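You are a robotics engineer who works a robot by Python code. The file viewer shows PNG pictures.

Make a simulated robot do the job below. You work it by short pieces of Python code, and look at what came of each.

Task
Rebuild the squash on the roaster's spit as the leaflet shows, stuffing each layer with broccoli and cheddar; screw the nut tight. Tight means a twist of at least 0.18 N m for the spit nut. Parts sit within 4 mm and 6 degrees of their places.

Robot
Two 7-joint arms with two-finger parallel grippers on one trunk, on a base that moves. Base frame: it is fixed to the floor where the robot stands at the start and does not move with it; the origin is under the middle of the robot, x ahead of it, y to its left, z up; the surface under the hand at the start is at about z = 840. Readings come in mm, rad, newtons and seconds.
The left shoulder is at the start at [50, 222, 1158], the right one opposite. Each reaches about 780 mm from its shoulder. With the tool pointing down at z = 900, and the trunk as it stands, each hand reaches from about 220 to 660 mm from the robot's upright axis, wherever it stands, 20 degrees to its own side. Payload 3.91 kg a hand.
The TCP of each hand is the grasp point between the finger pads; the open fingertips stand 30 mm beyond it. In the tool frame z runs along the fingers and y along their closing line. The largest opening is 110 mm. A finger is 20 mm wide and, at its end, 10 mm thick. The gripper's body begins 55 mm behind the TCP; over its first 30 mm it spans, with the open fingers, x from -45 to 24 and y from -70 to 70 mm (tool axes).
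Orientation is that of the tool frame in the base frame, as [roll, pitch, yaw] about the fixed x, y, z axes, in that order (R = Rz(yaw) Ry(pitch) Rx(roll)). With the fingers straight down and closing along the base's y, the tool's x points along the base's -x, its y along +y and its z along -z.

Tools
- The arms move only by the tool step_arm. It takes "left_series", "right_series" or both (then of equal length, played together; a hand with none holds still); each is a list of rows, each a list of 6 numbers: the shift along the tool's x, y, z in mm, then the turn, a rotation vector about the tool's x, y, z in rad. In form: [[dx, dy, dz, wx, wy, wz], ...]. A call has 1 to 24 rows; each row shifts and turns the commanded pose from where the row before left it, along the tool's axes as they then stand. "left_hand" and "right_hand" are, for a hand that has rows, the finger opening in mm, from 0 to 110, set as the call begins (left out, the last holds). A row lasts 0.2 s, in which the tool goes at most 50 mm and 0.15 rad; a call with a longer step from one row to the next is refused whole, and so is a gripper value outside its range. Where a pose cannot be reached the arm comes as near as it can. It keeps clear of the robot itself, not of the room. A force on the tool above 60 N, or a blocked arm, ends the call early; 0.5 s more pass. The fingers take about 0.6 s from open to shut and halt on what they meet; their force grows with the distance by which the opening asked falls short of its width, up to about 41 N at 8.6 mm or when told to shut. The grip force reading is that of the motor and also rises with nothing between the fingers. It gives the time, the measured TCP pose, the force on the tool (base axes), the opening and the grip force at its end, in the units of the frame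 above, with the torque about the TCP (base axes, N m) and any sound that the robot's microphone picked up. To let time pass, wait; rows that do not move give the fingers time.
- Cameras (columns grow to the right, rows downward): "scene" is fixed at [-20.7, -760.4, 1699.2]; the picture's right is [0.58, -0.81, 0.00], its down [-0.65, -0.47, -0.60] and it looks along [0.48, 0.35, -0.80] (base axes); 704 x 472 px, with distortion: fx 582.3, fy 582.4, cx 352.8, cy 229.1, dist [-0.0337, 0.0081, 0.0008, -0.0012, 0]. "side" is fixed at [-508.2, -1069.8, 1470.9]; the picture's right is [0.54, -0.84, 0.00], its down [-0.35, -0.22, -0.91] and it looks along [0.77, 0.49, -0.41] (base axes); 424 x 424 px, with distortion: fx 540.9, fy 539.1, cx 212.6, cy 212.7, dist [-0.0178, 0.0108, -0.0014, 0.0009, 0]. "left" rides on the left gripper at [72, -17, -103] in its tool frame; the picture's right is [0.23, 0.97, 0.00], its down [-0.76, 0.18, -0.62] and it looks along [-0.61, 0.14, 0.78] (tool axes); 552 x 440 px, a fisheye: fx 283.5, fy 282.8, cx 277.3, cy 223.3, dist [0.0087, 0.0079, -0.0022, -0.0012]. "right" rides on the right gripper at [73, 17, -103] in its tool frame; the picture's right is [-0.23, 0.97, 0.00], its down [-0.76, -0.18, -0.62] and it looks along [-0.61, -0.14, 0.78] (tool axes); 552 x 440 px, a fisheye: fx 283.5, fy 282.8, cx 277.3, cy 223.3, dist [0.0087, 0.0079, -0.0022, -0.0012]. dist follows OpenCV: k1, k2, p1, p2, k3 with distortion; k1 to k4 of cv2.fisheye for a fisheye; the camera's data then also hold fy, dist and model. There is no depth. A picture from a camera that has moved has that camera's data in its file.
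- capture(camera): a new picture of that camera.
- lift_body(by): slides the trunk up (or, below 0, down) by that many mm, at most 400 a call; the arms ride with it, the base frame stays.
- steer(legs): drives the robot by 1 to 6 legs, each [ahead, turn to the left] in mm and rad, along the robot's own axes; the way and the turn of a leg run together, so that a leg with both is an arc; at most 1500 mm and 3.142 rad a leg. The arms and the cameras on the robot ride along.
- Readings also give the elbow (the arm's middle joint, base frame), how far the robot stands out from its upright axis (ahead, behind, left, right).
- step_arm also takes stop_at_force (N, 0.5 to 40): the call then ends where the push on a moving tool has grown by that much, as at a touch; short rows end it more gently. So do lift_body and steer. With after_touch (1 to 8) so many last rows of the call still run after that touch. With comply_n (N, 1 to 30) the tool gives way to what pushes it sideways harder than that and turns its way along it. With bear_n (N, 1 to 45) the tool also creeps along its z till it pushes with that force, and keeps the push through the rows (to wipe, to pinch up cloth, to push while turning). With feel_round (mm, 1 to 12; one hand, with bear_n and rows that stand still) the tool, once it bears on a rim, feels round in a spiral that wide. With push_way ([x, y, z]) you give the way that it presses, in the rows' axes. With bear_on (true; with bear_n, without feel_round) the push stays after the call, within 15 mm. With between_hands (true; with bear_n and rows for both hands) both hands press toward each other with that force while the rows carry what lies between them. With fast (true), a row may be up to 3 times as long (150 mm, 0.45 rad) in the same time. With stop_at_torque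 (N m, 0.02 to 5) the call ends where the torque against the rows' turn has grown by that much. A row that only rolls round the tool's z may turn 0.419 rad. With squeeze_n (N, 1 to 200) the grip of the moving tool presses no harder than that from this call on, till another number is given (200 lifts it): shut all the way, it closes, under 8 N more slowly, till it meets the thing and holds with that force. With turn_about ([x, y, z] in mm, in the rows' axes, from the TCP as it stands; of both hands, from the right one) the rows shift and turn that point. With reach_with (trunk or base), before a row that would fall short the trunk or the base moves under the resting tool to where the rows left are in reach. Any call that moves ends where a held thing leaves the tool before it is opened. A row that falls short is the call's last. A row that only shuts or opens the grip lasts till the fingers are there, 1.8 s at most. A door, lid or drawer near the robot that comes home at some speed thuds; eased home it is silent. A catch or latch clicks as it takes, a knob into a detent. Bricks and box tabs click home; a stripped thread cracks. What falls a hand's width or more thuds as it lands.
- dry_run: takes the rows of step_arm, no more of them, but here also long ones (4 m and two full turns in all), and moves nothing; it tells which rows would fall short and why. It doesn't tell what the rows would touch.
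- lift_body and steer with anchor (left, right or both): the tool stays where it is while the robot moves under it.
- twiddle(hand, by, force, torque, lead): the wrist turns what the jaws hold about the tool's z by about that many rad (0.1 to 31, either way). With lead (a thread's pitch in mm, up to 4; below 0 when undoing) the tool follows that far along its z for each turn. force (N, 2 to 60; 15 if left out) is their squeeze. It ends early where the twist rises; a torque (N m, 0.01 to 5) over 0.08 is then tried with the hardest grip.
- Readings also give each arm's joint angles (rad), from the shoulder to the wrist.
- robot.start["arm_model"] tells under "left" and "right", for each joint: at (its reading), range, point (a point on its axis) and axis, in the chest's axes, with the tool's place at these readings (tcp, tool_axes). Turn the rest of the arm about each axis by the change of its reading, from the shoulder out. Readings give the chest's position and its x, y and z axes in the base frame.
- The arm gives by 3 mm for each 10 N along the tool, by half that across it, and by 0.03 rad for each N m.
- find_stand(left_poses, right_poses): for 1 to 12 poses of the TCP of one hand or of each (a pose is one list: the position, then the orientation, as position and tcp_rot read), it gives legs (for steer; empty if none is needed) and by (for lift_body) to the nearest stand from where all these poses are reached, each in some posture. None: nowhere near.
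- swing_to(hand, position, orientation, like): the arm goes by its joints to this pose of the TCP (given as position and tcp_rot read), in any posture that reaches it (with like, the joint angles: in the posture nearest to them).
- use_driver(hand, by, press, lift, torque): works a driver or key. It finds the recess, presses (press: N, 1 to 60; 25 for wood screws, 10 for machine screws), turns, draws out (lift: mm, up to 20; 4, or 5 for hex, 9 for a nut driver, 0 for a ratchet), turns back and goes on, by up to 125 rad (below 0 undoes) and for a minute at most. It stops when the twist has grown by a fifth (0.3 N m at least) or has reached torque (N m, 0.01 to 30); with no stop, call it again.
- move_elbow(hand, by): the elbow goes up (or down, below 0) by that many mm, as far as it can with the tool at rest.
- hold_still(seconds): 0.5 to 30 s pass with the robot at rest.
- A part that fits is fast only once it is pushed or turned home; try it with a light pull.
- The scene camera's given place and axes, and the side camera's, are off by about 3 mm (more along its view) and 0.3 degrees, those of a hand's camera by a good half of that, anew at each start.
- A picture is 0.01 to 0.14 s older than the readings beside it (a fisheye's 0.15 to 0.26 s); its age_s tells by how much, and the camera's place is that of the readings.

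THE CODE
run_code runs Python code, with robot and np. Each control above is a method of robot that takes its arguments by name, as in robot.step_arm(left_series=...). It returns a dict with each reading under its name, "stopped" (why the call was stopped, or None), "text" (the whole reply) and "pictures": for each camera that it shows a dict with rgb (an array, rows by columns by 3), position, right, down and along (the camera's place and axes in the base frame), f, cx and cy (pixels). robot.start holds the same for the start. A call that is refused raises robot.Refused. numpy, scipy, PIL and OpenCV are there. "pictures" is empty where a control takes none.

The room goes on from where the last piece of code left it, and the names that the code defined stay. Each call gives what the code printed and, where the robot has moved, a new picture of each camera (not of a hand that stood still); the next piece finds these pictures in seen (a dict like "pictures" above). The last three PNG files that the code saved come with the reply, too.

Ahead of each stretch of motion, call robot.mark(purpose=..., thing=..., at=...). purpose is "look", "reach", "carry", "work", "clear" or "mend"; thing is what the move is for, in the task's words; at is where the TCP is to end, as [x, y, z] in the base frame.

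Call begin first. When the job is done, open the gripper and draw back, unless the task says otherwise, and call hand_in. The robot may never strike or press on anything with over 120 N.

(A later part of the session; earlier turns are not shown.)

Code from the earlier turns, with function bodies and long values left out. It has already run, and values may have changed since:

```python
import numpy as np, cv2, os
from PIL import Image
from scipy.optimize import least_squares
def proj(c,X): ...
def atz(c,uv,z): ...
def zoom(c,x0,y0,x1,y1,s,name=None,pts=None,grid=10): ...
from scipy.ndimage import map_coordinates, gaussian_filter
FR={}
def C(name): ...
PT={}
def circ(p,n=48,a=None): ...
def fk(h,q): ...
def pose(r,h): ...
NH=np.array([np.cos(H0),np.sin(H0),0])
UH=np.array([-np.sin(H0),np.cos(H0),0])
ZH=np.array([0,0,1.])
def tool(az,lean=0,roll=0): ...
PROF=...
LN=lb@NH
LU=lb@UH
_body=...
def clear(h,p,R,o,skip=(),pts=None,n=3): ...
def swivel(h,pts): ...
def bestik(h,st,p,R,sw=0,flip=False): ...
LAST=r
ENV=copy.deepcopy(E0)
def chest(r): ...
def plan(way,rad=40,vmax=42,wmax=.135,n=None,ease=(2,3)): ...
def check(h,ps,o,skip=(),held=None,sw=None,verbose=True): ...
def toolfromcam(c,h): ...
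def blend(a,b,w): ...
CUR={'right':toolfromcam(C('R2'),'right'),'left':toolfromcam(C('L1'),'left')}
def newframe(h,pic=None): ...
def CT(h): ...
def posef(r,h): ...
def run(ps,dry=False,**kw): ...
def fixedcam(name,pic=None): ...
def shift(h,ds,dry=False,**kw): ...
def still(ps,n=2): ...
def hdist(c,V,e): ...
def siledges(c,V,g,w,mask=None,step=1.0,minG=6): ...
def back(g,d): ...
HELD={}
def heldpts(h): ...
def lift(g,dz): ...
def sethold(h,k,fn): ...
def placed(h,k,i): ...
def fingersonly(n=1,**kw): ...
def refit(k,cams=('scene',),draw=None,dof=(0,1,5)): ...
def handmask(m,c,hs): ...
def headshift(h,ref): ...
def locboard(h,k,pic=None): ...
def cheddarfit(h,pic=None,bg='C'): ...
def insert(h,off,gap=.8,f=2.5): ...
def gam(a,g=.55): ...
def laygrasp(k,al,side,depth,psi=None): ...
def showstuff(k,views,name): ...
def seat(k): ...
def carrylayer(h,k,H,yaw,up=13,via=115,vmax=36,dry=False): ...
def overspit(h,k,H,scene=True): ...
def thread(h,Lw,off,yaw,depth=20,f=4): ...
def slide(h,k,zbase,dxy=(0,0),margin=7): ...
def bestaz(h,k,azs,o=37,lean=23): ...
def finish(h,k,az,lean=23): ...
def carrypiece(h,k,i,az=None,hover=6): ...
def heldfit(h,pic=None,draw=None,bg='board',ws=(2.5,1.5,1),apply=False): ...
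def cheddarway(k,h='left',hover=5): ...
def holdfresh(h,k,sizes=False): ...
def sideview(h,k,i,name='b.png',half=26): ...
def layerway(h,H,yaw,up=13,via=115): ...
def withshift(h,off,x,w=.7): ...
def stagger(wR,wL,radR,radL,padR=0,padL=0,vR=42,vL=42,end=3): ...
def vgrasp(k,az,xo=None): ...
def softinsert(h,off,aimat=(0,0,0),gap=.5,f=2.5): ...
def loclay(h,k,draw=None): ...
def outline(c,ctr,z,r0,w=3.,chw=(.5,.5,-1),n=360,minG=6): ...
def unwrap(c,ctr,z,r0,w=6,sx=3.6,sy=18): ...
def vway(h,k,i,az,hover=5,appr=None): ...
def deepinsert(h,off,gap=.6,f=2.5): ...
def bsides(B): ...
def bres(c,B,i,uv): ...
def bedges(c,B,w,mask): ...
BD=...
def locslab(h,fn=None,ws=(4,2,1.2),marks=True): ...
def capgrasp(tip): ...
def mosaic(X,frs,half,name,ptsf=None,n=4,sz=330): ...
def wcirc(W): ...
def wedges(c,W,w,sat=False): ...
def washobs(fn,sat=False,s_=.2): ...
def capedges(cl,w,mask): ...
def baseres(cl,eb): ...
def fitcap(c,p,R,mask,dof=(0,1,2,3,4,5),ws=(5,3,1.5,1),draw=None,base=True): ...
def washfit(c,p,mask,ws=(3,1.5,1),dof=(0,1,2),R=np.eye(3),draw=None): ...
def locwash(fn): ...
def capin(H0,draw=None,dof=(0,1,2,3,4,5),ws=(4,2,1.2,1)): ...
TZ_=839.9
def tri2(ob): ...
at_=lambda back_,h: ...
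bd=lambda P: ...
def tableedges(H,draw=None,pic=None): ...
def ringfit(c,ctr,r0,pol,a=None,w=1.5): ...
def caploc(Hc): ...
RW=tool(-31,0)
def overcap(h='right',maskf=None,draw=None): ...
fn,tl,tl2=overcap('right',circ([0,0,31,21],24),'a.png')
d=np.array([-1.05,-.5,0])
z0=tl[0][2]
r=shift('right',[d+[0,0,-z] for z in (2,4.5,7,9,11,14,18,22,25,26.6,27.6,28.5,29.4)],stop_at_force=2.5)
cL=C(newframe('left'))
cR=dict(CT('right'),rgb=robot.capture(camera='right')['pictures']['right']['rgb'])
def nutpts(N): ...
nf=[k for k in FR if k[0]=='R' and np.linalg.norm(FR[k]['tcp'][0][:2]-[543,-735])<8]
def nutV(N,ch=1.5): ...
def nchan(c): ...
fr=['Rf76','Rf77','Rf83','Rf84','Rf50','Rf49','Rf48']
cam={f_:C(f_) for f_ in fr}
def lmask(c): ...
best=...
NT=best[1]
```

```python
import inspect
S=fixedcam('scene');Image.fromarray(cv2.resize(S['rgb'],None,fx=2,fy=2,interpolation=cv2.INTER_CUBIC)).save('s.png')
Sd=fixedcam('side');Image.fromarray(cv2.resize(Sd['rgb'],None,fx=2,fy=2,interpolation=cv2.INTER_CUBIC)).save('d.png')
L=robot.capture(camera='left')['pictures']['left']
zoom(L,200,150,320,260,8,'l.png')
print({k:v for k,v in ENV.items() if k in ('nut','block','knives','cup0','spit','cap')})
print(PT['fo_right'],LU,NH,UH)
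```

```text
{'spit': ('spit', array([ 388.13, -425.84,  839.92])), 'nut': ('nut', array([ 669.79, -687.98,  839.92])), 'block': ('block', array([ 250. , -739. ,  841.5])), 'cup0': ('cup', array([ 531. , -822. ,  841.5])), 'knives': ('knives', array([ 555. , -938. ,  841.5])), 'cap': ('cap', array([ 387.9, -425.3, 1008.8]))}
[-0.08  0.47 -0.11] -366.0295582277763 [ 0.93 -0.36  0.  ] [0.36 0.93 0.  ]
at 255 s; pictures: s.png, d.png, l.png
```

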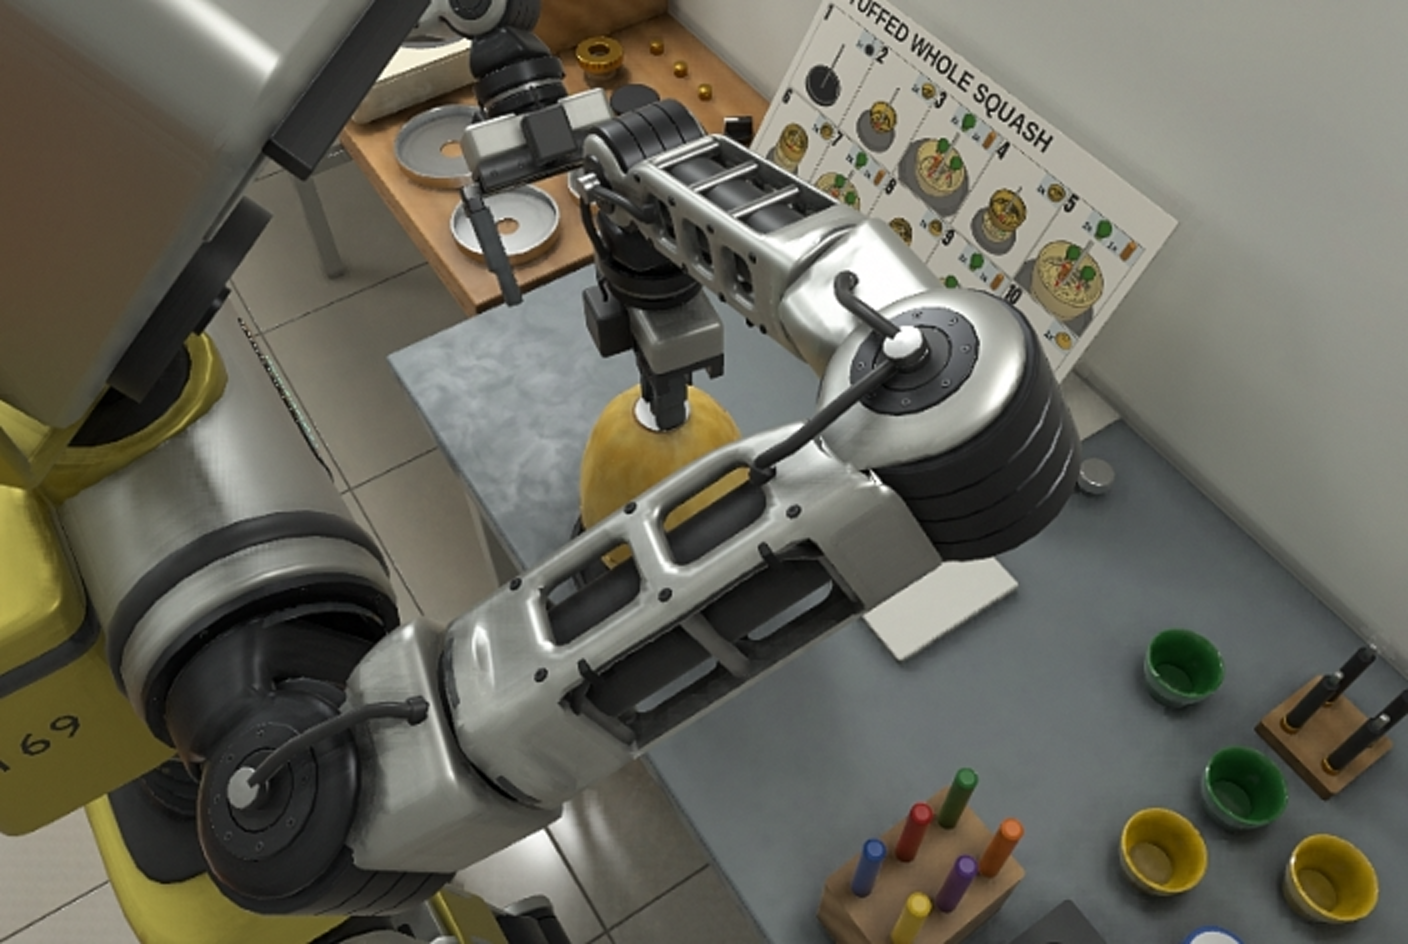

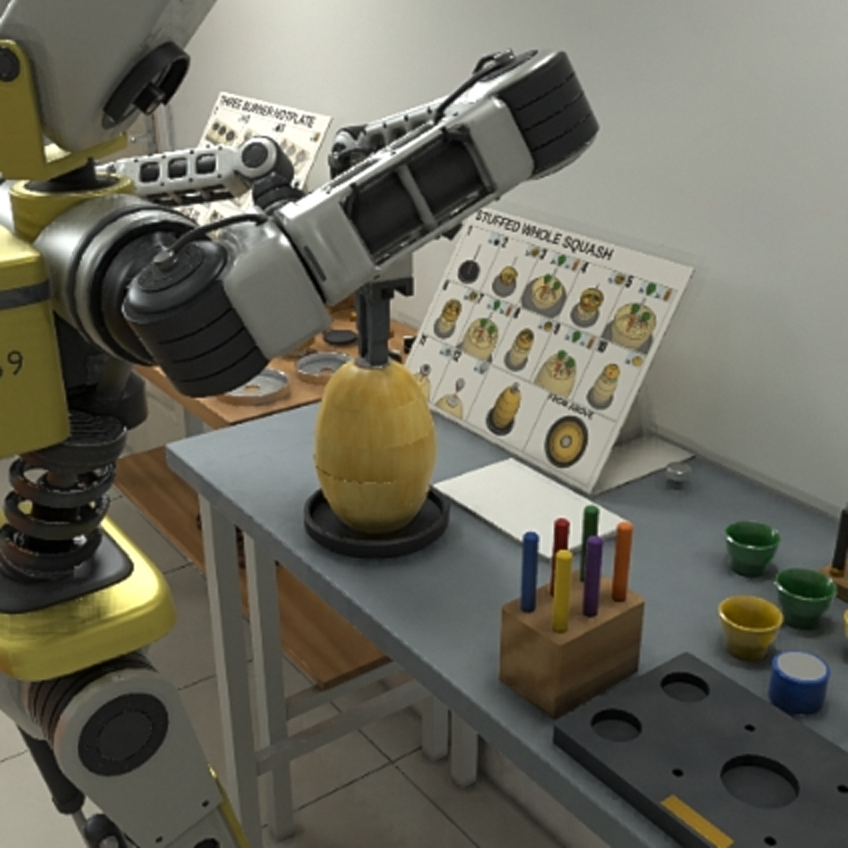

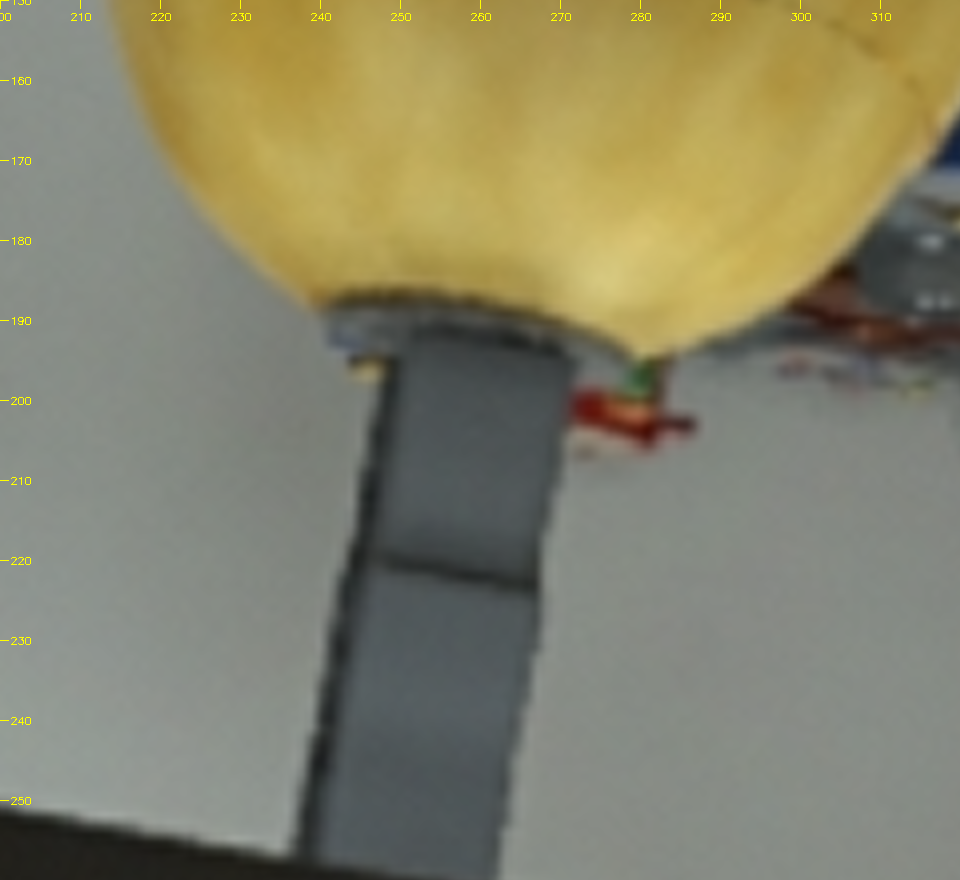

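```python
ENV['nut']=('nut',np.array([NT[0],NT[1],TZ_]))
print(NT,PROF['nut'],LN,LU)
ch=chest(LAST)
res=[]
for dzt in (0,-40,-80,-120):
  st=(ch[0]+ZH*dzt,ch[1])
  for az in np.arange(-163.8,180,30):
    for lean in (-40,-35,-30,-25,-20,-15,0,15,20,25,30,35,40):
        R=tool(az,lean); 
        c=np.array([NT[0],NT[1],860.7]); p=c-R[:,2]*21
        cl0=clear('right',p,R,45,skip=('nut',),n=1)
        if cl0[0][0]<4: continue
        q,e,m,j,pts=bestik('right',st,p,R,sw=-5)
        if e>1: continue
        cl=clear('right',p,R,45,skip=('nut','table'),pts=pts,n=2)
        res.append((dzt,round(az),lean,round(m,2),j,cl0[0],cl,q.round(2)))
for r_ in res:
    if r_[3]>0.08 and r_[6][0][0]>8: print(r_)
```

```text
[ 667.56 -688.53   31.16   16.06  854.87  866.59] [(-1, 0), (9, 0), (9, 12), (16, 12), (16, 25), (-1, 25)] 757.8735399151885 -366.0295582277763
at 255 s; pictures: none, as the robot has not moved
```

```python
print(len(res))
for r_ in res: print(r_)
for az in np.arange(-163.8,180,30):
    print(round(az),[(lean,clear('right',np.array([NT[0],NT[1],860.7])-tool(az,lean)[:,2]*21,tool(az,lean),45,skip=('nut','table'),n=1)[0]) for lean in (-45,-30,-15,0,15,30,45)])
```

```text
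16
(0, -164, 35, np.float64(0.35), np.int64(4), (6.6, 'b:leaflet'), [(6.6, 'b:leaflet'), (6.6, 'f:leaflet')], array([ 1.24,  0.18, -1.49,  0.39, -1.36,  0.74,  2.51]))
(0, -164, 40, np.float64(0.47), np.int64(7), (6.5, 'f:leaflet'), [(6.5, 'f:leaflet'), (10.5, 'b:leaflet')], array([ 1.2 ,  0.27, -1.48,  0.54, -1.35,  0.64,  2.53]))
(0, 16, -40, np.float64(0.51), np.int64(4), (6.5, 'f:leaflet'), [(6.5, 'f:leaflet'), (10.5, 'b:leaflet')], array([ 1.2 ,  0.27, -1.48,  0.54, -1.36,  0.64, -0.61]))
(0, 16, -35, np.float64(0.36), np.int64(4), (6.6, 'b:leaflet'), [(6.6, 'b:leaflet'), (6.6, 'f:leaflet')], array([ 1.24,  0.18, -1.49,  0.39, -1.36,  0.74, -0.63]))
(-40, -164, 35, np.float64(0.32), np.int64(7), (6.6, 'b:leaflet'), [(6.6, 'b:leaflet'), (6.6, 'f:leaflet')], array([ 1.29,  0.28, -1.48,  0.6 , -1.47,  0.79,  2.69]))
(-40, -164, 40, np.float64(0.3), np.int64(7), (6.5, 'f:leaflet'), [(6.5, 'f:leaflet'), (10.5, 'b:leaflet')], array([ 1.26,  0.35, -1.48,  0.71, -1.46,  0.68,  2.7 ]))
(-40, 16, -40, np.float64(0.68), np.int64(4), (6.5, 'f:leaflet'), [(6.5, 'f:leaflet'), (10.5, 'b:leaflet')], array([ 1.26,  0.35, -1.48,  0.71, -1.47,  0.68, -0.44]))
(-40, 16, -35, np.float64(0.57), np.int64(4), (6.6, 'b:leaflet'), [(6.6, 'b:leaflet'), (6.6, 'f:leaflet')], array([ 1.29,  0.28, -1.48,  0.61, -1.47,  0.79, -0.45]))
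(-80, -164, 35, np.float64(0.22), np.int64(7), (6.6, 'b:leaflet'), [(6.6, 'b:leaflet'), (6.6, 'f:leaflet')], array([ 1.36,  0.34, -1.48,  0.72, -1.51,  0.85,  2.78]))
(-80, -164, 40, np.float64(0.2), np.int64(7), (6.5, 'f:leaflet'), [(-0.6, 'a:peg1'), (2.6, 'a:peg0')], array([ 1.33,  0.41, -1.48,  0.82, -1.51,  0.74,  2.8 ]))
(-80, 16, -40, np.float64(0.79), np.int64(4), (6.5, 'f:leaflet'), [(-0.6, 'a:peg1'), (2.6, 'a:peg0')], array([ 1.33,  0.41, -1.48,  0.82, -1.51,  0.74, -0.34]))
(-80, 16, -35, np.float64(0.68), np.int64(4), (6.6, 'b:leaflet'), [(6.6, 'b:leaflet'), (6.6, 'f:leaflet')], array([ 1.36,  0.34, -1.48,  0.72, -1.51,  0.85, -0.36]))
(-120, -164, 35, np.float64(0.16), np.int64(7), (6.6, 'b:leaflet'), [(-14.2, 'a:peg1'), (-8.7, 'a:peg0')], array([ 1.42,  0.37, -1.48,  0.78, -1.52,  0.91,  2.84]))
(-120, -164, 40, np.float64(0.14), np.int64(7), (6.5, 'f:leaflet'), [(-21.0, 'a:peg1'), (-17.2, 'a:peg4')], array([ 1.39,  0.44, -1.47,  0.89, -1.53,  0.81,  2.86]))
(-120, 16, -40, np.float64(0.84), np.int64(2), (6.5, 'f:leaflet'), [(-21.0, 'a:peg1'), (-17.2, 'a:peg4')], array([ 1.39,  0.44, -1.47,  0.89, -1.53,  0.81, -0.28]))
(-120, 16, -35, np.float64(0.75), np.int64(4), (6.6, 'b:leaflet'), [(-14.3, 'a:peg1'), (-8.7, 'a:peg0')], array([ 1.42,  0.37, -1.48,  0.79, -1.52,  0.91, -0.3 ]))
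-164 [(-45, (-52.7, 'b:leaflet')), (-30, (-53.8, 'b:leaflet')), (-15, (-40.7, 'b:leaflet')), (0, (-22.4, 'b:leaflet')), (15, (-10.0, 'b:leaflet')), (30, (2.5, 'b:leaflet')), (45, (6.5, 'f:leaflet'))]
-134 [(-45, (-71.0, 'b:leaflet')), (-30, (-61.1, 'b:leaflet')), (-15, (-39.2, 'b:leaflet')), (0, (-16.5, 'b:leaflet')), (15, (3.0, 'b:leaflet')), (30, (15.8, 'f:leaflet')), (45, (1.6, 'b:cup0'))]
-104 [(-45, (-69.5, 'b:leaflet')), (-30, (-61.7, 'b:leaflet')), (-15, (-41.1, 'b:leaflet')), (0, (-9.0, 'b:leaflet')), (15, (12.1, 'b:leaflet')), (30, (23.5, 'f:leaflet')), (45, (23.3, 'f:leaflet'))]
-74 [(-45, (-61.2, 'b:leaflet')), (-30, (-53.2, 'b:leaflet')), (-15, (-39.8, 'b:leaflet')), (0, (-19.4, 'b:leaflet')), (15, (-2.5, 'b:leaflet')), (30, (10.5, 'f:leaflet')), (45, (10.3, 'f:leaflet'))]
-44 [(-45, (-37.7, 'b:leaflet')), (-30, (-36.3, 'b:leaflet')), (-15, (-32.8, 'b:leaflet')), (0, (-24.4, 'b:leaflet')), (15, (-16.4, 'b:leaflet')), (30, (-8.3, 'b:leaflet')), (45, (-0.6, 'b:leaflet'))]
-14 [(-45, (-14.6, 'b:leaflet')), (-30, (-17.0, 'b:leaflet')), (-15, (-19.5, 'b:leaflet')), (0, (-22.0, 'b:leaflet')), (15, (-25.7, 'b:leaflet')), (30, (-26.4, 'b:leaflet')), (45, (-26.3, 'b:leaflet'))]
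16 [(-45, (6.5, 'f:leaflet')), (-30, (2.5, 'b:leaflet')), (-15, (-10.0, 'b:leaflet')), (0, (-22.4, 'b:leaflet')), (15, (-40.7, 'b:leaflet')), (30, (-53.8, 'b:leaflet')), (45, (-52.7, 'b:leaflet'))]
46 [(-45, (15.5, 'f:leaflet')), (-30, (15.8, 'f:leaflet')), (-15, (-15.7, 'b:leaflet')), (0, (-39.3, 'b:leaflet')), (15, (-45.1, 'b:leaflet')), (30, (-55.6, 'b:leaflet')), (45, (-66.5, 'b:leaflet'))]
76 [(-45, (23.3, 'f:leaflet')), (-30, (11.8, 'b:leaflet')), (-15, (-25.7, 'b:leaflet')), (0, (-51.6, 'b:leaflet')), (15, (-59.6, 'b:leaflet')), (30, (-69.8, 'b:leaflet')), (45, (-70.3, 'b:leaflet'))]
106 [(-45, (10.3, 'f:leaflet')), (-30, (-0.2, 'b:leaflet')), (-15, (-18.0, 'b:leaflet')), (0, (-22.3, 'b:leaflet')), (15, (-39.8, 'b:leaflet')), (30, (-53.2, 'b:leaflet')), (45, (-61.2, 'b:leaflet'))]
136 [(-45, (-0.6, 'b:leaflet')), (-30, (-8.3, 'b:leaflet')), (-15, (-16.4, 'b:leaflet')), (0, (-24.4, 'b:leaflet')), (15, (-32.8, 'b:leaflet')), (30, (-36.3, 'b:leaflet')), (45, (-37.7, 'b:leaflet'))]
166 [(-45, (-26.3, 'b:leaflet')), (-30, (-26.4, 'b:leaflet')), (-15, (-25.7, 'b:leaflet')), (0, (-22.0, 'b:leaflet')), (15, (-19.5, 'b:leaflet')), (30, (-17.0, 'b:leaflet')), (45, (-14.6, 'b:leaflet'))]
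at 255 s; pictures: none, as the robot has not moved
```

```python
c=np.array([NT[0],NT[1],860.7])
for dzt in (0,-30):
  st=(ch[0]+ZH*dzt,ch[1])
  for az in (16.2,22,28,34,40,46.2):
    out=[]
    for lean in (-35,-40,-45,-50):
        R=tool(az,lean); p=c-R[:,2]*21
        q,e,m,j,pts=bestik('right',st,p,R,sw=-5)
        cl=clear('right',p,R,42,skip=('nut','table'),pts=pts,n=3)
        out.append((lean,round(e,1),round(q[3],2),cl))
    print(dzt,az)
    for o in out: print('   ',o)
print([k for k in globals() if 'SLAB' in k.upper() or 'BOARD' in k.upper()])
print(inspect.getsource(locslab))
```

```text
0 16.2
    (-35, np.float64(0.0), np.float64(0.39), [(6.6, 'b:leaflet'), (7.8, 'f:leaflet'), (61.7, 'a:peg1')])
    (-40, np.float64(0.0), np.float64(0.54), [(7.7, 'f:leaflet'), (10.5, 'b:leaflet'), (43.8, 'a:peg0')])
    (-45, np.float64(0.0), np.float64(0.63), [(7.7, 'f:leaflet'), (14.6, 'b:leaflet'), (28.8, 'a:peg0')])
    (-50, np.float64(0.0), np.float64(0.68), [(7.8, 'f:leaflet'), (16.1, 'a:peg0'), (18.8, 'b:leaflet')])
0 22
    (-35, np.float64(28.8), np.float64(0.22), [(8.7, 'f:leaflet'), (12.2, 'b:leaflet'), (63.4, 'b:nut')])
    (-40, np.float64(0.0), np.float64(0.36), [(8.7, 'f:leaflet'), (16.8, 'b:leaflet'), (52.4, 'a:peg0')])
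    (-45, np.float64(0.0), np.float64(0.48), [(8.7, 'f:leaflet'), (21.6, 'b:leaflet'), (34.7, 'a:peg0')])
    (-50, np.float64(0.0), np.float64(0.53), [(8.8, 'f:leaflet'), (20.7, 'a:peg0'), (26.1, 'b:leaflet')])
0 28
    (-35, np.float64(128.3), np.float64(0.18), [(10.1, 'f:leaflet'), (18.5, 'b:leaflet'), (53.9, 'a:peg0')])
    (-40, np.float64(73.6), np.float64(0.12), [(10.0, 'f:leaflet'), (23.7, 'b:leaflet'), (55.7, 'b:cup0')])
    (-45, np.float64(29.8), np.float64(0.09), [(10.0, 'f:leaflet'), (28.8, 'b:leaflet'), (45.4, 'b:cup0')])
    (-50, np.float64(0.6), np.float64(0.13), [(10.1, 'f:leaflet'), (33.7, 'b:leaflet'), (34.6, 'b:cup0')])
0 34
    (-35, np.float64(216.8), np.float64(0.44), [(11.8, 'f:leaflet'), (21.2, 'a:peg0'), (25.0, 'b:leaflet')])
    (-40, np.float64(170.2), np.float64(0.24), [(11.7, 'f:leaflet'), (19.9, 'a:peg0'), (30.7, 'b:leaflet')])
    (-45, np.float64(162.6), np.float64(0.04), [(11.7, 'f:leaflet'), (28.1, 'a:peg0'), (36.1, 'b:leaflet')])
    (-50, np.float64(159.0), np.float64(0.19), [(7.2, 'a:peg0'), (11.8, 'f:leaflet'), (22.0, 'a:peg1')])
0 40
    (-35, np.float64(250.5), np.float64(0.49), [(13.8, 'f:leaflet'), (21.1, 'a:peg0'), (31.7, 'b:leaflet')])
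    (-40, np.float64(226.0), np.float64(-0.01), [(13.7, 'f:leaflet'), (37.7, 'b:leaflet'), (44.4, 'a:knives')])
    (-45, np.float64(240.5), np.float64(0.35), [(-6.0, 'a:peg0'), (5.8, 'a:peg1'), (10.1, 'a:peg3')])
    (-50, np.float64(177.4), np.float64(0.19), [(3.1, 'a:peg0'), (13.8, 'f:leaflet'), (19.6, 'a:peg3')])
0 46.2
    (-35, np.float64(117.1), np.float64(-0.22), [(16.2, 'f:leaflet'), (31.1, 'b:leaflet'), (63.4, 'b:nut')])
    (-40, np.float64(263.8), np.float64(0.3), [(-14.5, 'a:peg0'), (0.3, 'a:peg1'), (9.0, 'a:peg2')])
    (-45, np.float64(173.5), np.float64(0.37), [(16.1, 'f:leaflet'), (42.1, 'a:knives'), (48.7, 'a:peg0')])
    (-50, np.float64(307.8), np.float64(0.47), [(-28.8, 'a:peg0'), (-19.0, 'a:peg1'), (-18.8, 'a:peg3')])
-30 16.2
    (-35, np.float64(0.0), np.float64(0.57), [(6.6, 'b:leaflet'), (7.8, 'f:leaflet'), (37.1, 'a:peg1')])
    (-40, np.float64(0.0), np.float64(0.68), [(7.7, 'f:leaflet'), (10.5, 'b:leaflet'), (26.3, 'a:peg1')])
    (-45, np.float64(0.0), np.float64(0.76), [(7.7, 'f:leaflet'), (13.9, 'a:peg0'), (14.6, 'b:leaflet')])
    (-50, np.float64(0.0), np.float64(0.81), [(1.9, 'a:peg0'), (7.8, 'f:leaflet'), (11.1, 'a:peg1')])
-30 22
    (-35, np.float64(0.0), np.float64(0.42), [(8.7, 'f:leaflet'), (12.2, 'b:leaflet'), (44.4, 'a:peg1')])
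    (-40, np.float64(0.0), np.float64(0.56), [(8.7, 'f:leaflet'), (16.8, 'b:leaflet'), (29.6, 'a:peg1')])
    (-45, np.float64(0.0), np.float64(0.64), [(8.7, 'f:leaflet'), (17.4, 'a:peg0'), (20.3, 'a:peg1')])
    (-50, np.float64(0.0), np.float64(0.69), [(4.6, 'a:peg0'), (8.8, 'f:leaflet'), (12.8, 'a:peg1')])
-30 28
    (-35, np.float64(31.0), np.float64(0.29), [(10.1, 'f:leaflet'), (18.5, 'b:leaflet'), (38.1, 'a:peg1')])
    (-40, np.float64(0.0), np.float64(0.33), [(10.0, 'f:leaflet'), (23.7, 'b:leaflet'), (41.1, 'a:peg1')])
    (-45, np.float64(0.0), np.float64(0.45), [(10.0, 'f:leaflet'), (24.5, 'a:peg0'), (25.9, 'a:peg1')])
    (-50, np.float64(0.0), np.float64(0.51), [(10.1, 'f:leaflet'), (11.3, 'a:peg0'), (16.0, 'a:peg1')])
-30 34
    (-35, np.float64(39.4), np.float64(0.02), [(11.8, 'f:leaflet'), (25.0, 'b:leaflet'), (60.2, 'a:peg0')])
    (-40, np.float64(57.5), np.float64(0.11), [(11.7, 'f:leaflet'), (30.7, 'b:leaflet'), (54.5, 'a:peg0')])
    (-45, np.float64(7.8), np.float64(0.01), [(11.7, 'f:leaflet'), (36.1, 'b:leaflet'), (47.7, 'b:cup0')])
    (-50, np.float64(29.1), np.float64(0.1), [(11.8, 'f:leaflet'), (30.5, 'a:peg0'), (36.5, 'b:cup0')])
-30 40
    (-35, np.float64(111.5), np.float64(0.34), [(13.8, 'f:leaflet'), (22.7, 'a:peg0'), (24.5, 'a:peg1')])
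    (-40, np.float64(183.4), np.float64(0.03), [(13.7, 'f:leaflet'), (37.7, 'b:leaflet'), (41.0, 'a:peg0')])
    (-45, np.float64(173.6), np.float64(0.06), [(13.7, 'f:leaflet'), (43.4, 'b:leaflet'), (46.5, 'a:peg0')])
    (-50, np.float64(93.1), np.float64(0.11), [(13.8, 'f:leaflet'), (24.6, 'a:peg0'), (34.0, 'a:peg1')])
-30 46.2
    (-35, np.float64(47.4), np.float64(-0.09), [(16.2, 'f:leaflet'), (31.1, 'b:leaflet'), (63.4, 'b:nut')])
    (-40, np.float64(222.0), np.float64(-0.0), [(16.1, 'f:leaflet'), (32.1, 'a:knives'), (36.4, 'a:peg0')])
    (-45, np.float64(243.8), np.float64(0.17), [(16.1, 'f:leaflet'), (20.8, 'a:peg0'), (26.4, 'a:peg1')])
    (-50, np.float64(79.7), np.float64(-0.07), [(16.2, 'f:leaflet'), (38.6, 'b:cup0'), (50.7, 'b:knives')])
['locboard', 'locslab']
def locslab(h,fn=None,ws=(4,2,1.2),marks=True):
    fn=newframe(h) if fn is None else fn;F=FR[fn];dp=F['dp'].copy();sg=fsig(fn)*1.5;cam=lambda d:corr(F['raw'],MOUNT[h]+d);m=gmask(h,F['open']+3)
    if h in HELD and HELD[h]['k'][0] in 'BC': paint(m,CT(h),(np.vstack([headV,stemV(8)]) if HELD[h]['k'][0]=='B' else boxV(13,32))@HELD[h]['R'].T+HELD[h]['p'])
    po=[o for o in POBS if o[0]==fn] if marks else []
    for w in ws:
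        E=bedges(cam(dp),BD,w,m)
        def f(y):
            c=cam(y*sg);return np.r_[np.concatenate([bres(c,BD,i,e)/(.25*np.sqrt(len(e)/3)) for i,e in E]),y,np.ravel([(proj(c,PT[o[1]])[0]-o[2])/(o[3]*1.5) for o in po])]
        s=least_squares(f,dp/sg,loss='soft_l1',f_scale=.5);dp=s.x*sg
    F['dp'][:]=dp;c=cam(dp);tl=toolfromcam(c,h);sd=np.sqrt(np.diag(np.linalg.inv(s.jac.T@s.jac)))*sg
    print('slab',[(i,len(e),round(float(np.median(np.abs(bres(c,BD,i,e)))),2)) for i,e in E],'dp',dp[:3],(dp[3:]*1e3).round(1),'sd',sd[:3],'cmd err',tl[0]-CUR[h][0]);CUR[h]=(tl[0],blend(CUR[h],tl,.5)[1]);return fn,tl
at 255 s; pictures: none, as the robot has not moved
```

```python
Rn=tool(18,-40);gN=(c-Rn[:,2]*21,Rn)
cur=CUR['right'];print(cur[0],gN[0],BD)
pre=back(gN,55)
way=[cur,lift(cur,50),(np.array([480,-590,1115.]),blend(cur,gN,.5)[1]),lift(back(gN,120),25),pre]
psN=still(plan(way,rad=40,vmax=40,ease=(2,3)),2)
q=check('right',psN,42,skip=('cap',));print(q.round(2))
q=check('right',psN,42,skip=('cap',),sw=-5);q=check('right',psN,42,skip=('cap',),sw=-20)
print('swivel now',swivel('right',fk('right',np.array(LAST['right_joint angles']))[2]))
print(run({'right':psN},dry=True))
for p,R in psN[:8]: print(p.round(1))
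print(run({'right':plan(way[:-1]+[gN],rad=40,vmax=45)},dry=True))
```

```text
[ 388.19 -426.96 1077.61] [ 654.72 -692.7   876.79] [ 513.54 -559.46  -21.03   64.77  107.36    3.38]
right 18 rows; joint margin (0.38, 3, 9) [('f:spit', (16.2, 0)), ('f:leaflet', (30.1, 15)), ('f:nut', (36.3, 15)), ('f:table', (49.6, 15)), ('f:L4', (52.8, 0)), ('f:inB3', (55.8, 0))]
[ 1.51  0.47 -2.08  0.95 -0.91  0.45 -0.53]
right 18 rows; joint margin (0.24, 6, 1) [('f:spit', (16.2, 0)), ('f:leaflet', (30.1, 15)), ('f:nut', (36.3, 15)), ('f:table', (49.6, 15)), ('a:peg0', (52.1, 15)), ('f:L4', (52.8, 0))]
right 18 rows; joint margin (0.02, 6, 1) [('f:spit', (16.2, 0)), ('f:leaflet', (30.1, 15)), ('a:peg5', (30.6, 15)), ('a:peg2', (31.6, 15)), ('a:peg0', (32.6, 15)), ('a:peg4', (33.5, 15))]
swivel now 26.603228488297656
True
[ 388.2 -427.  1090. ]
[ 391.6 -433.  1113.5]
[ 408.1 -462.3 1124.9]
[ 426.3 -494.7 1122.4]
[ 444.5 -527.  1119.9]
[ 462.8 -559.4 1117.3]
[ 481.8 -590.  1108.5]
[ 500.8 -616.  1090.1]
True
at 255 s; pictures: scene, side
```

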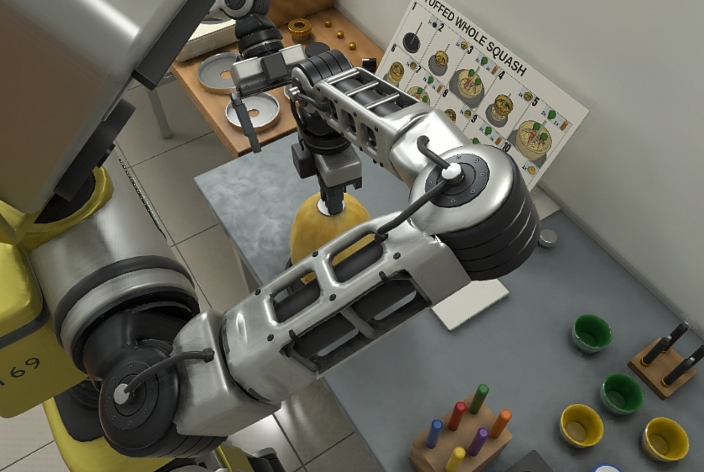

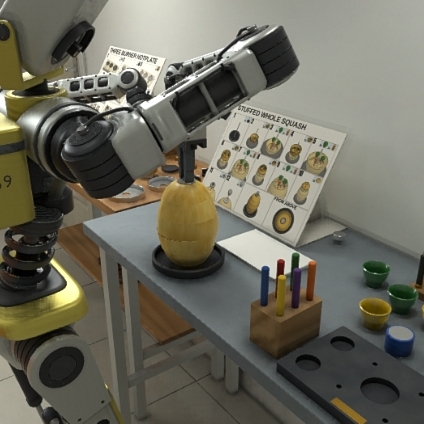

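```python
robot.mark(purpose='clear',thing='washer',at=[388,-427,1125])
r=fingersonly(1,right_hand=42)
HELD.pop('right',None)
import time;time.sleep(0.5)
fnW=newframe('right');cW=C(fnW)
Image.fromarray(cv2.resize(cW['rgb'],None,fx=2,fy=2,interpolation=cv2.INTER_CUBIC)).save('r.png')
px=proj(cW,np.array([388.1,-425.85,1055.]))[0];print(px)
zoom(cW,px[0]-60,px[1]-50,px[0]+60,px[1]+60,8,'rz.png')
print(LAST['right_position'],LAST['right_opening'])
```

```text
t=255.5 None {'right': (42.2, 0.1, [0.7, 0.8, 0.2])}
[276.55 185.3 ]
[388.5, -427.7, 1077.1] 42.2
at 256 s; pictures: scene, right, side, r.png, rz.png
```

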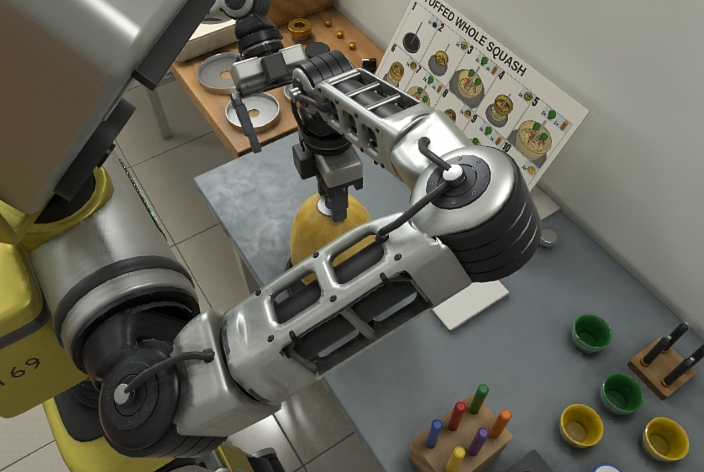

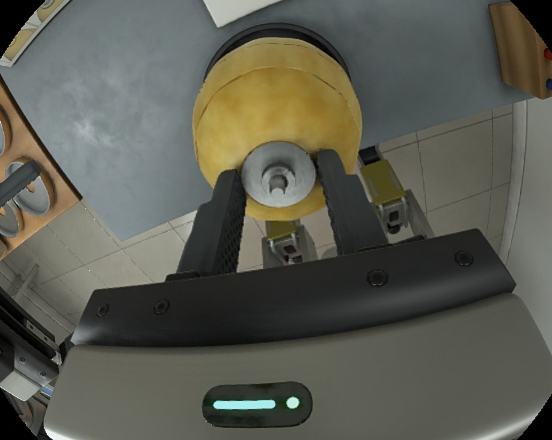

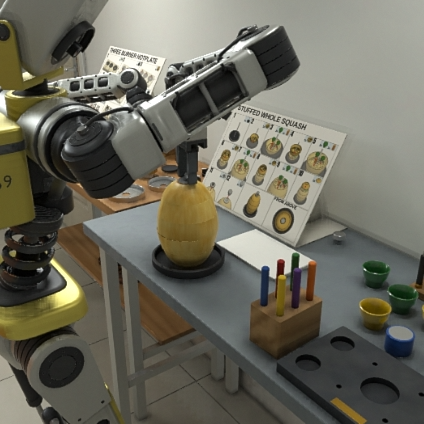

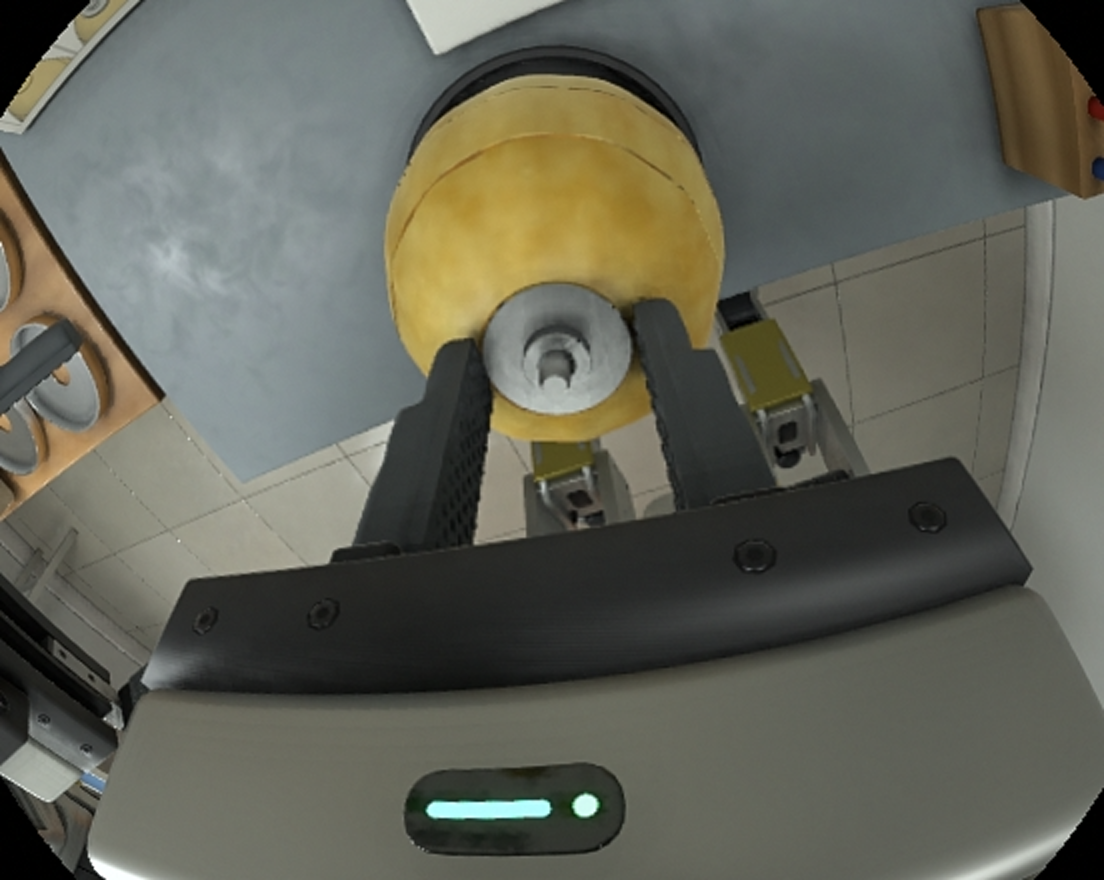

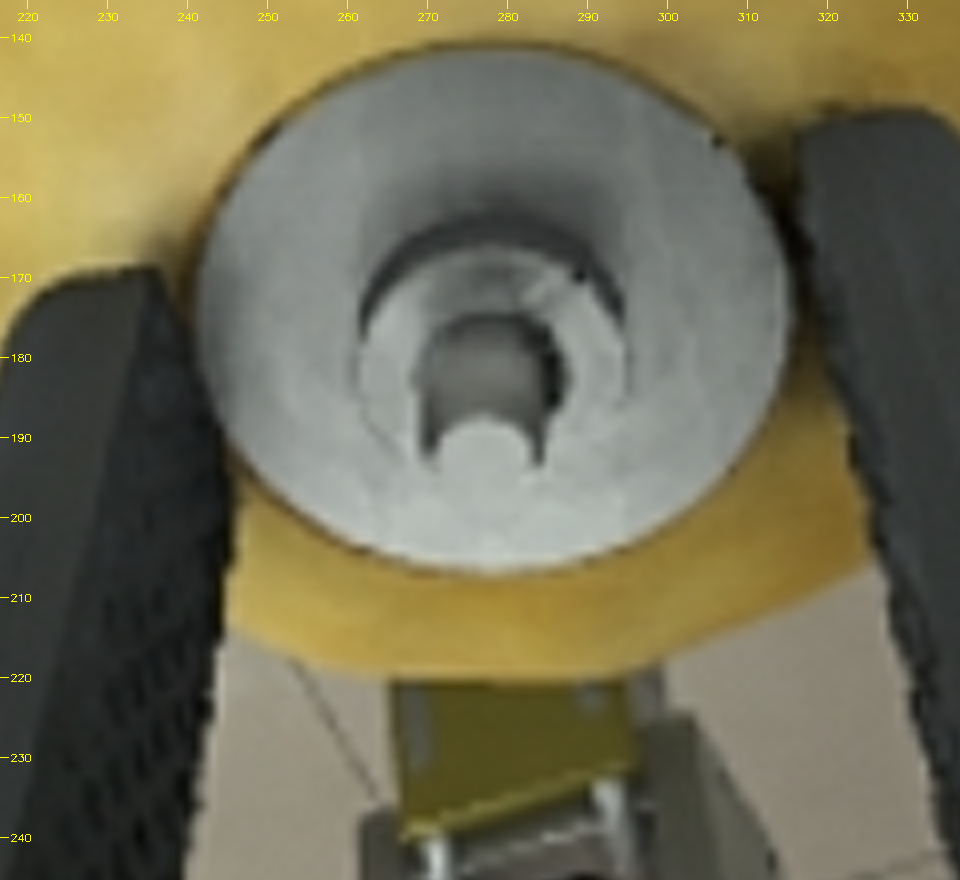

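```python
LW0=robot.capture(camera='left')['pictures']['left'];TCPW=pose(LAST,'right')
cur=CUR['right']
way=[cur,lift(cur,58),(np.array([480,-590,1118.]),blend(cur,gN,.5)[1]),lift(back(gN,120),25),pre]
psN=still(plan(way,rad=25,vmax=40,ease=(2,3)),3)
check('right',psN,42,skip=('cap',),sw=0)
for p,R in psN[:4]: print(p.round(1))
if run({'right':psN},dry=True):
    robot.mark(purpose='reach',thing='spit nut',at=[float(v) for v in gN[0]])
    r=run({'right':psN},right_hand=42)
    print(LAST['right_elbow'],LAST['right_joint angles'],LAST['chest position'])
    fn=newframe('right');cc=C(fn)
    px=proj(cc,np.array([NT[0],NT[1],856.]))[0]
    zoom(cc,px[0]-50,px[1]-45,px[0]+50,px[1]+45,9,'rz.png',pts=proj(cc,nutV(NT)))
    L=robot.capture(camera='left')['pictures']['left'];LW1=L
    zoom(L,228,175,286,232,14,'l.png')
```

```text
right 19 rows; joint margin (0.29, 6, 2) [('f:spit', (16.2, 0)), ('f:leaflet', (30.1, 15)), ('f:nut', (36.3, 15)), ('f:table', (49.6, 15)), ('f:L4', (53.3, 0)), ('f:inB3', (56.2, 0))]
[ 388.2 -427.  1090.5]
[ 388.4 -427.3 1116.2]
[ 402.7 -452.7 1132.8]
[ 421.5 -486.2 1129.2]
t=259.4 stopped=None
 right p=[ 620.3 -701.9  921.2] open=42.2 grip=0.0 F=[-0.1, -0.3, 0.3] M=[0.05, -0.04, 0.04] q=[ 1.35  0.52 -1.71  0.96 -1.34  0.58 -0.38] elbz=1157
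 left_mean force: [0.07, 0.13, 0.14]
 right_mean force: [0.35, 0.44, -0.37]
 right joints allow a turn about the tool's z of: [4.014, -2.618]
  right read-target [-0.78  1.23  2.32] [ 1. -1. -1.]
[231.1, -744.3, 1157.9] [1.349, 0.517, -1.709, 0.962, -1.34, 0.585, -0.377] [65.3, -304.8, 1217.8]
at 259 s; pictures: scene, right, side, rz.png, l.png
```

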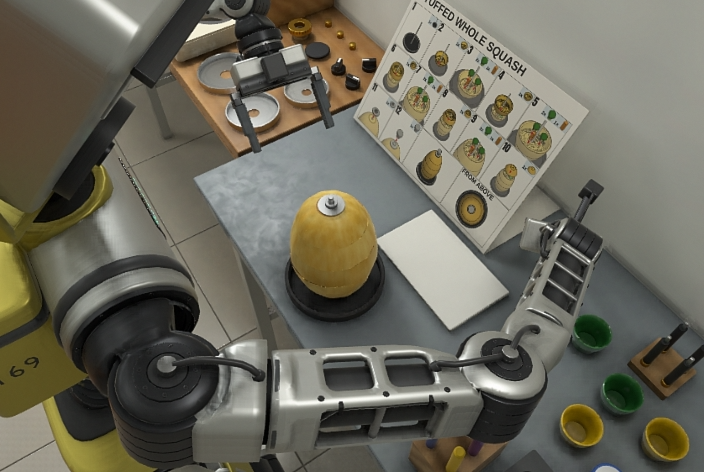

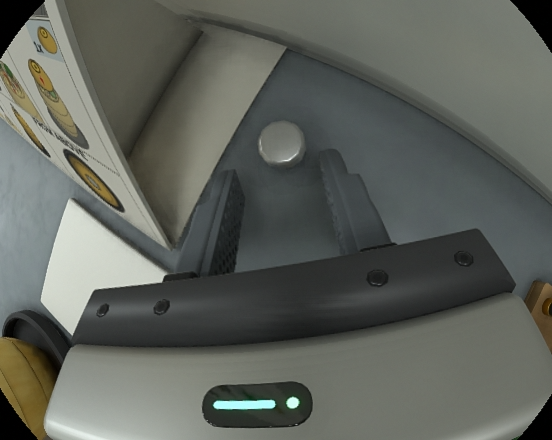

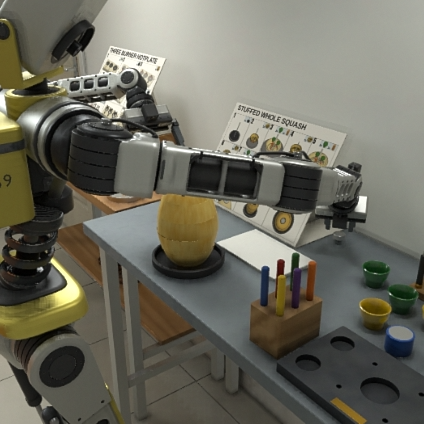

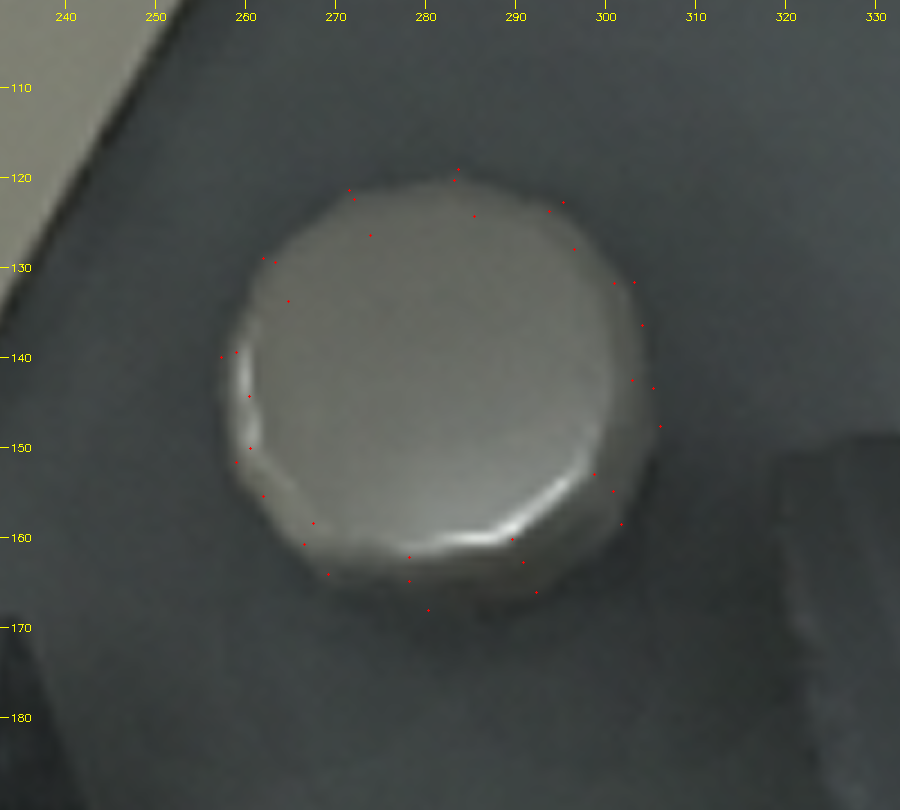

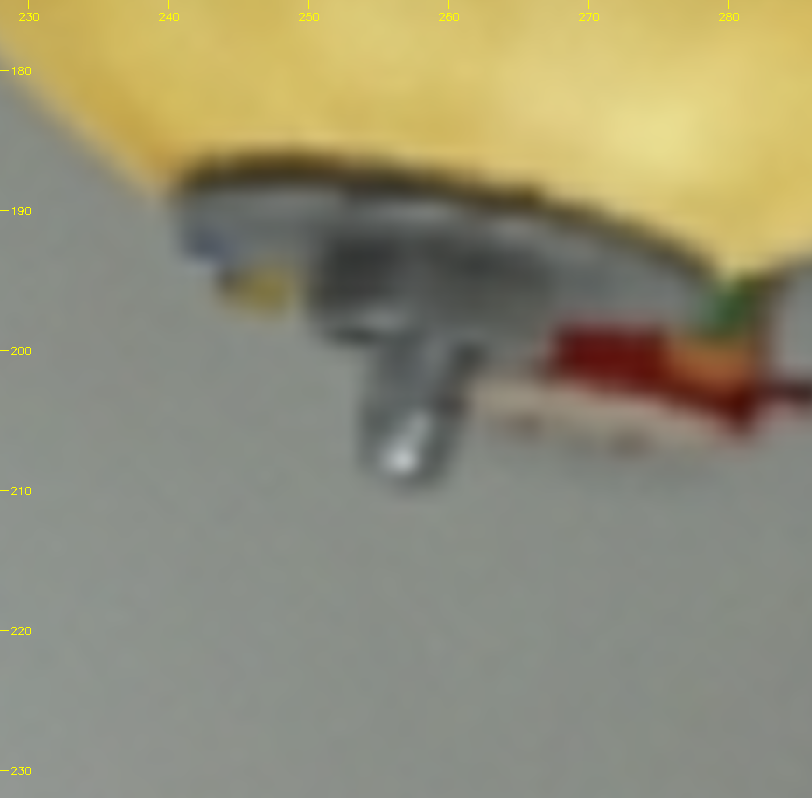

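```python
for px in [(172,250),(230,149),(286,48)]:
    P=atz(cc,np.array(px,float),841.);print(P.round(1),'n,u',(P@NH).round(1),(P@UH).round(1))
print(CUR['right'][0],toolfromcam(cc,'right')[0],pre[0])
print(_body['right'].min(0),_body['right'].max(0))
zoom(cc,30,0,330,270,3.5,'rz.png',grid=20)
```

```text
[[ 580.8 -607.9  841. ]] n,u [758.8] [-362.]
[[ 665.5 -645.7  841. ]] n,u [851.4] [-367.3]
[[ 759.5 -677.4  841. ]] n,u [950.5] [-363.6]
[ 620.32 -702.39  921.24] [ 620.88 -702.11  921.55] [ 621.1  -703.62  918.92]
[ -45.  -60. -190.] [ 96.  60. -55.]
at 259 s; pictures: rz.png
```

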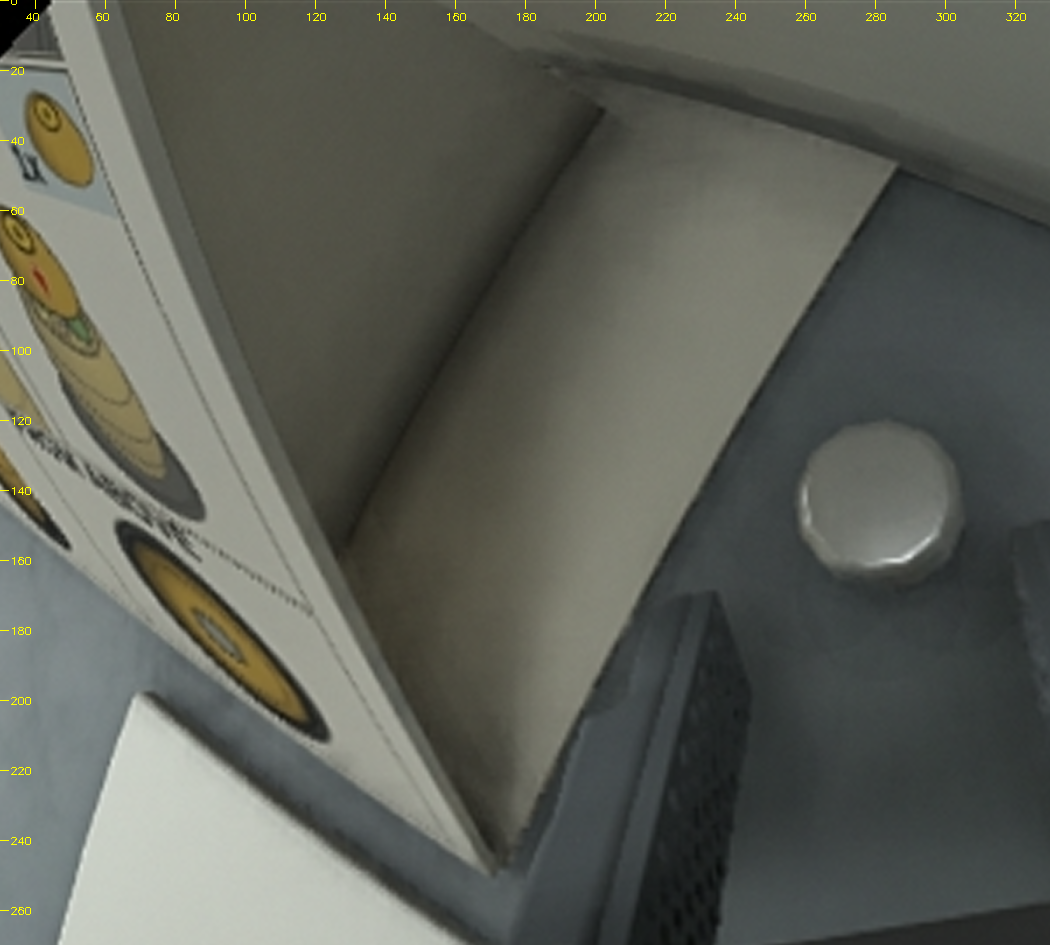

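```python
tl=toolfromcam(cc,'right');CUR['right']=(tl[0],blend(CUR['right'],tl,.5)[1])
gN=(np.array([NT[0]-.2,NT[1]+.2,860.5])-Rn[:,2]*20.5,Rn)
ps=still(plan([CUR['right'],gN],vmax=12,ease=(1,3)),2)
check('right',ps,42,skip=('cap',),sw=0)
if run({'right':ps},dry=True):
    r=run({'right':ps},right_hand=42,stop_at_force=6)
    fn=newframe('right');cc=C(fn)
    px=proj(cc,np.array([NT[0],NT[1],856.]))[0]
    zoom(cc,px[0]-70,px[1]-60,px[0]+70,px[1]+60,7,'rz.png',pts=proj(cc,nutV(NT)))
```

```text
right 9 rows; joint margin (0.44, 4, 6) [('f:nut', (4.6, 4)), ('f:table', (6.9, 6)), ('f:leaflet', (7.7, 6)), ('b:leaflet', (12.1, 6)), ('a:peg0', (47.8, 4)), ('b:table', (49.5, 6))]
t=262.3 stopped=None
 right p=[ 656.2 -694.9  873.1] open=42.2 grip=0.1 F=[0.4, 0.5, 0.1] M=[-0.02, 0.02, 0.02] q=[ 1.22  0.23 -1.55  0.45 -1.19  0.64 -0.75] elbz=1113
 left_mean force: [0.12, 0.04, -0.15]
 right_mean force: [-0.08, -0.36, 0.24]
 right joints allow a turn about the tool's z of: [3.84, -2.269]
  right read-target [ 1.39 -2.99 -3.07] [ 1. -1. -1.]
at 262 s; pictures: scene, right, side, rz.png
```

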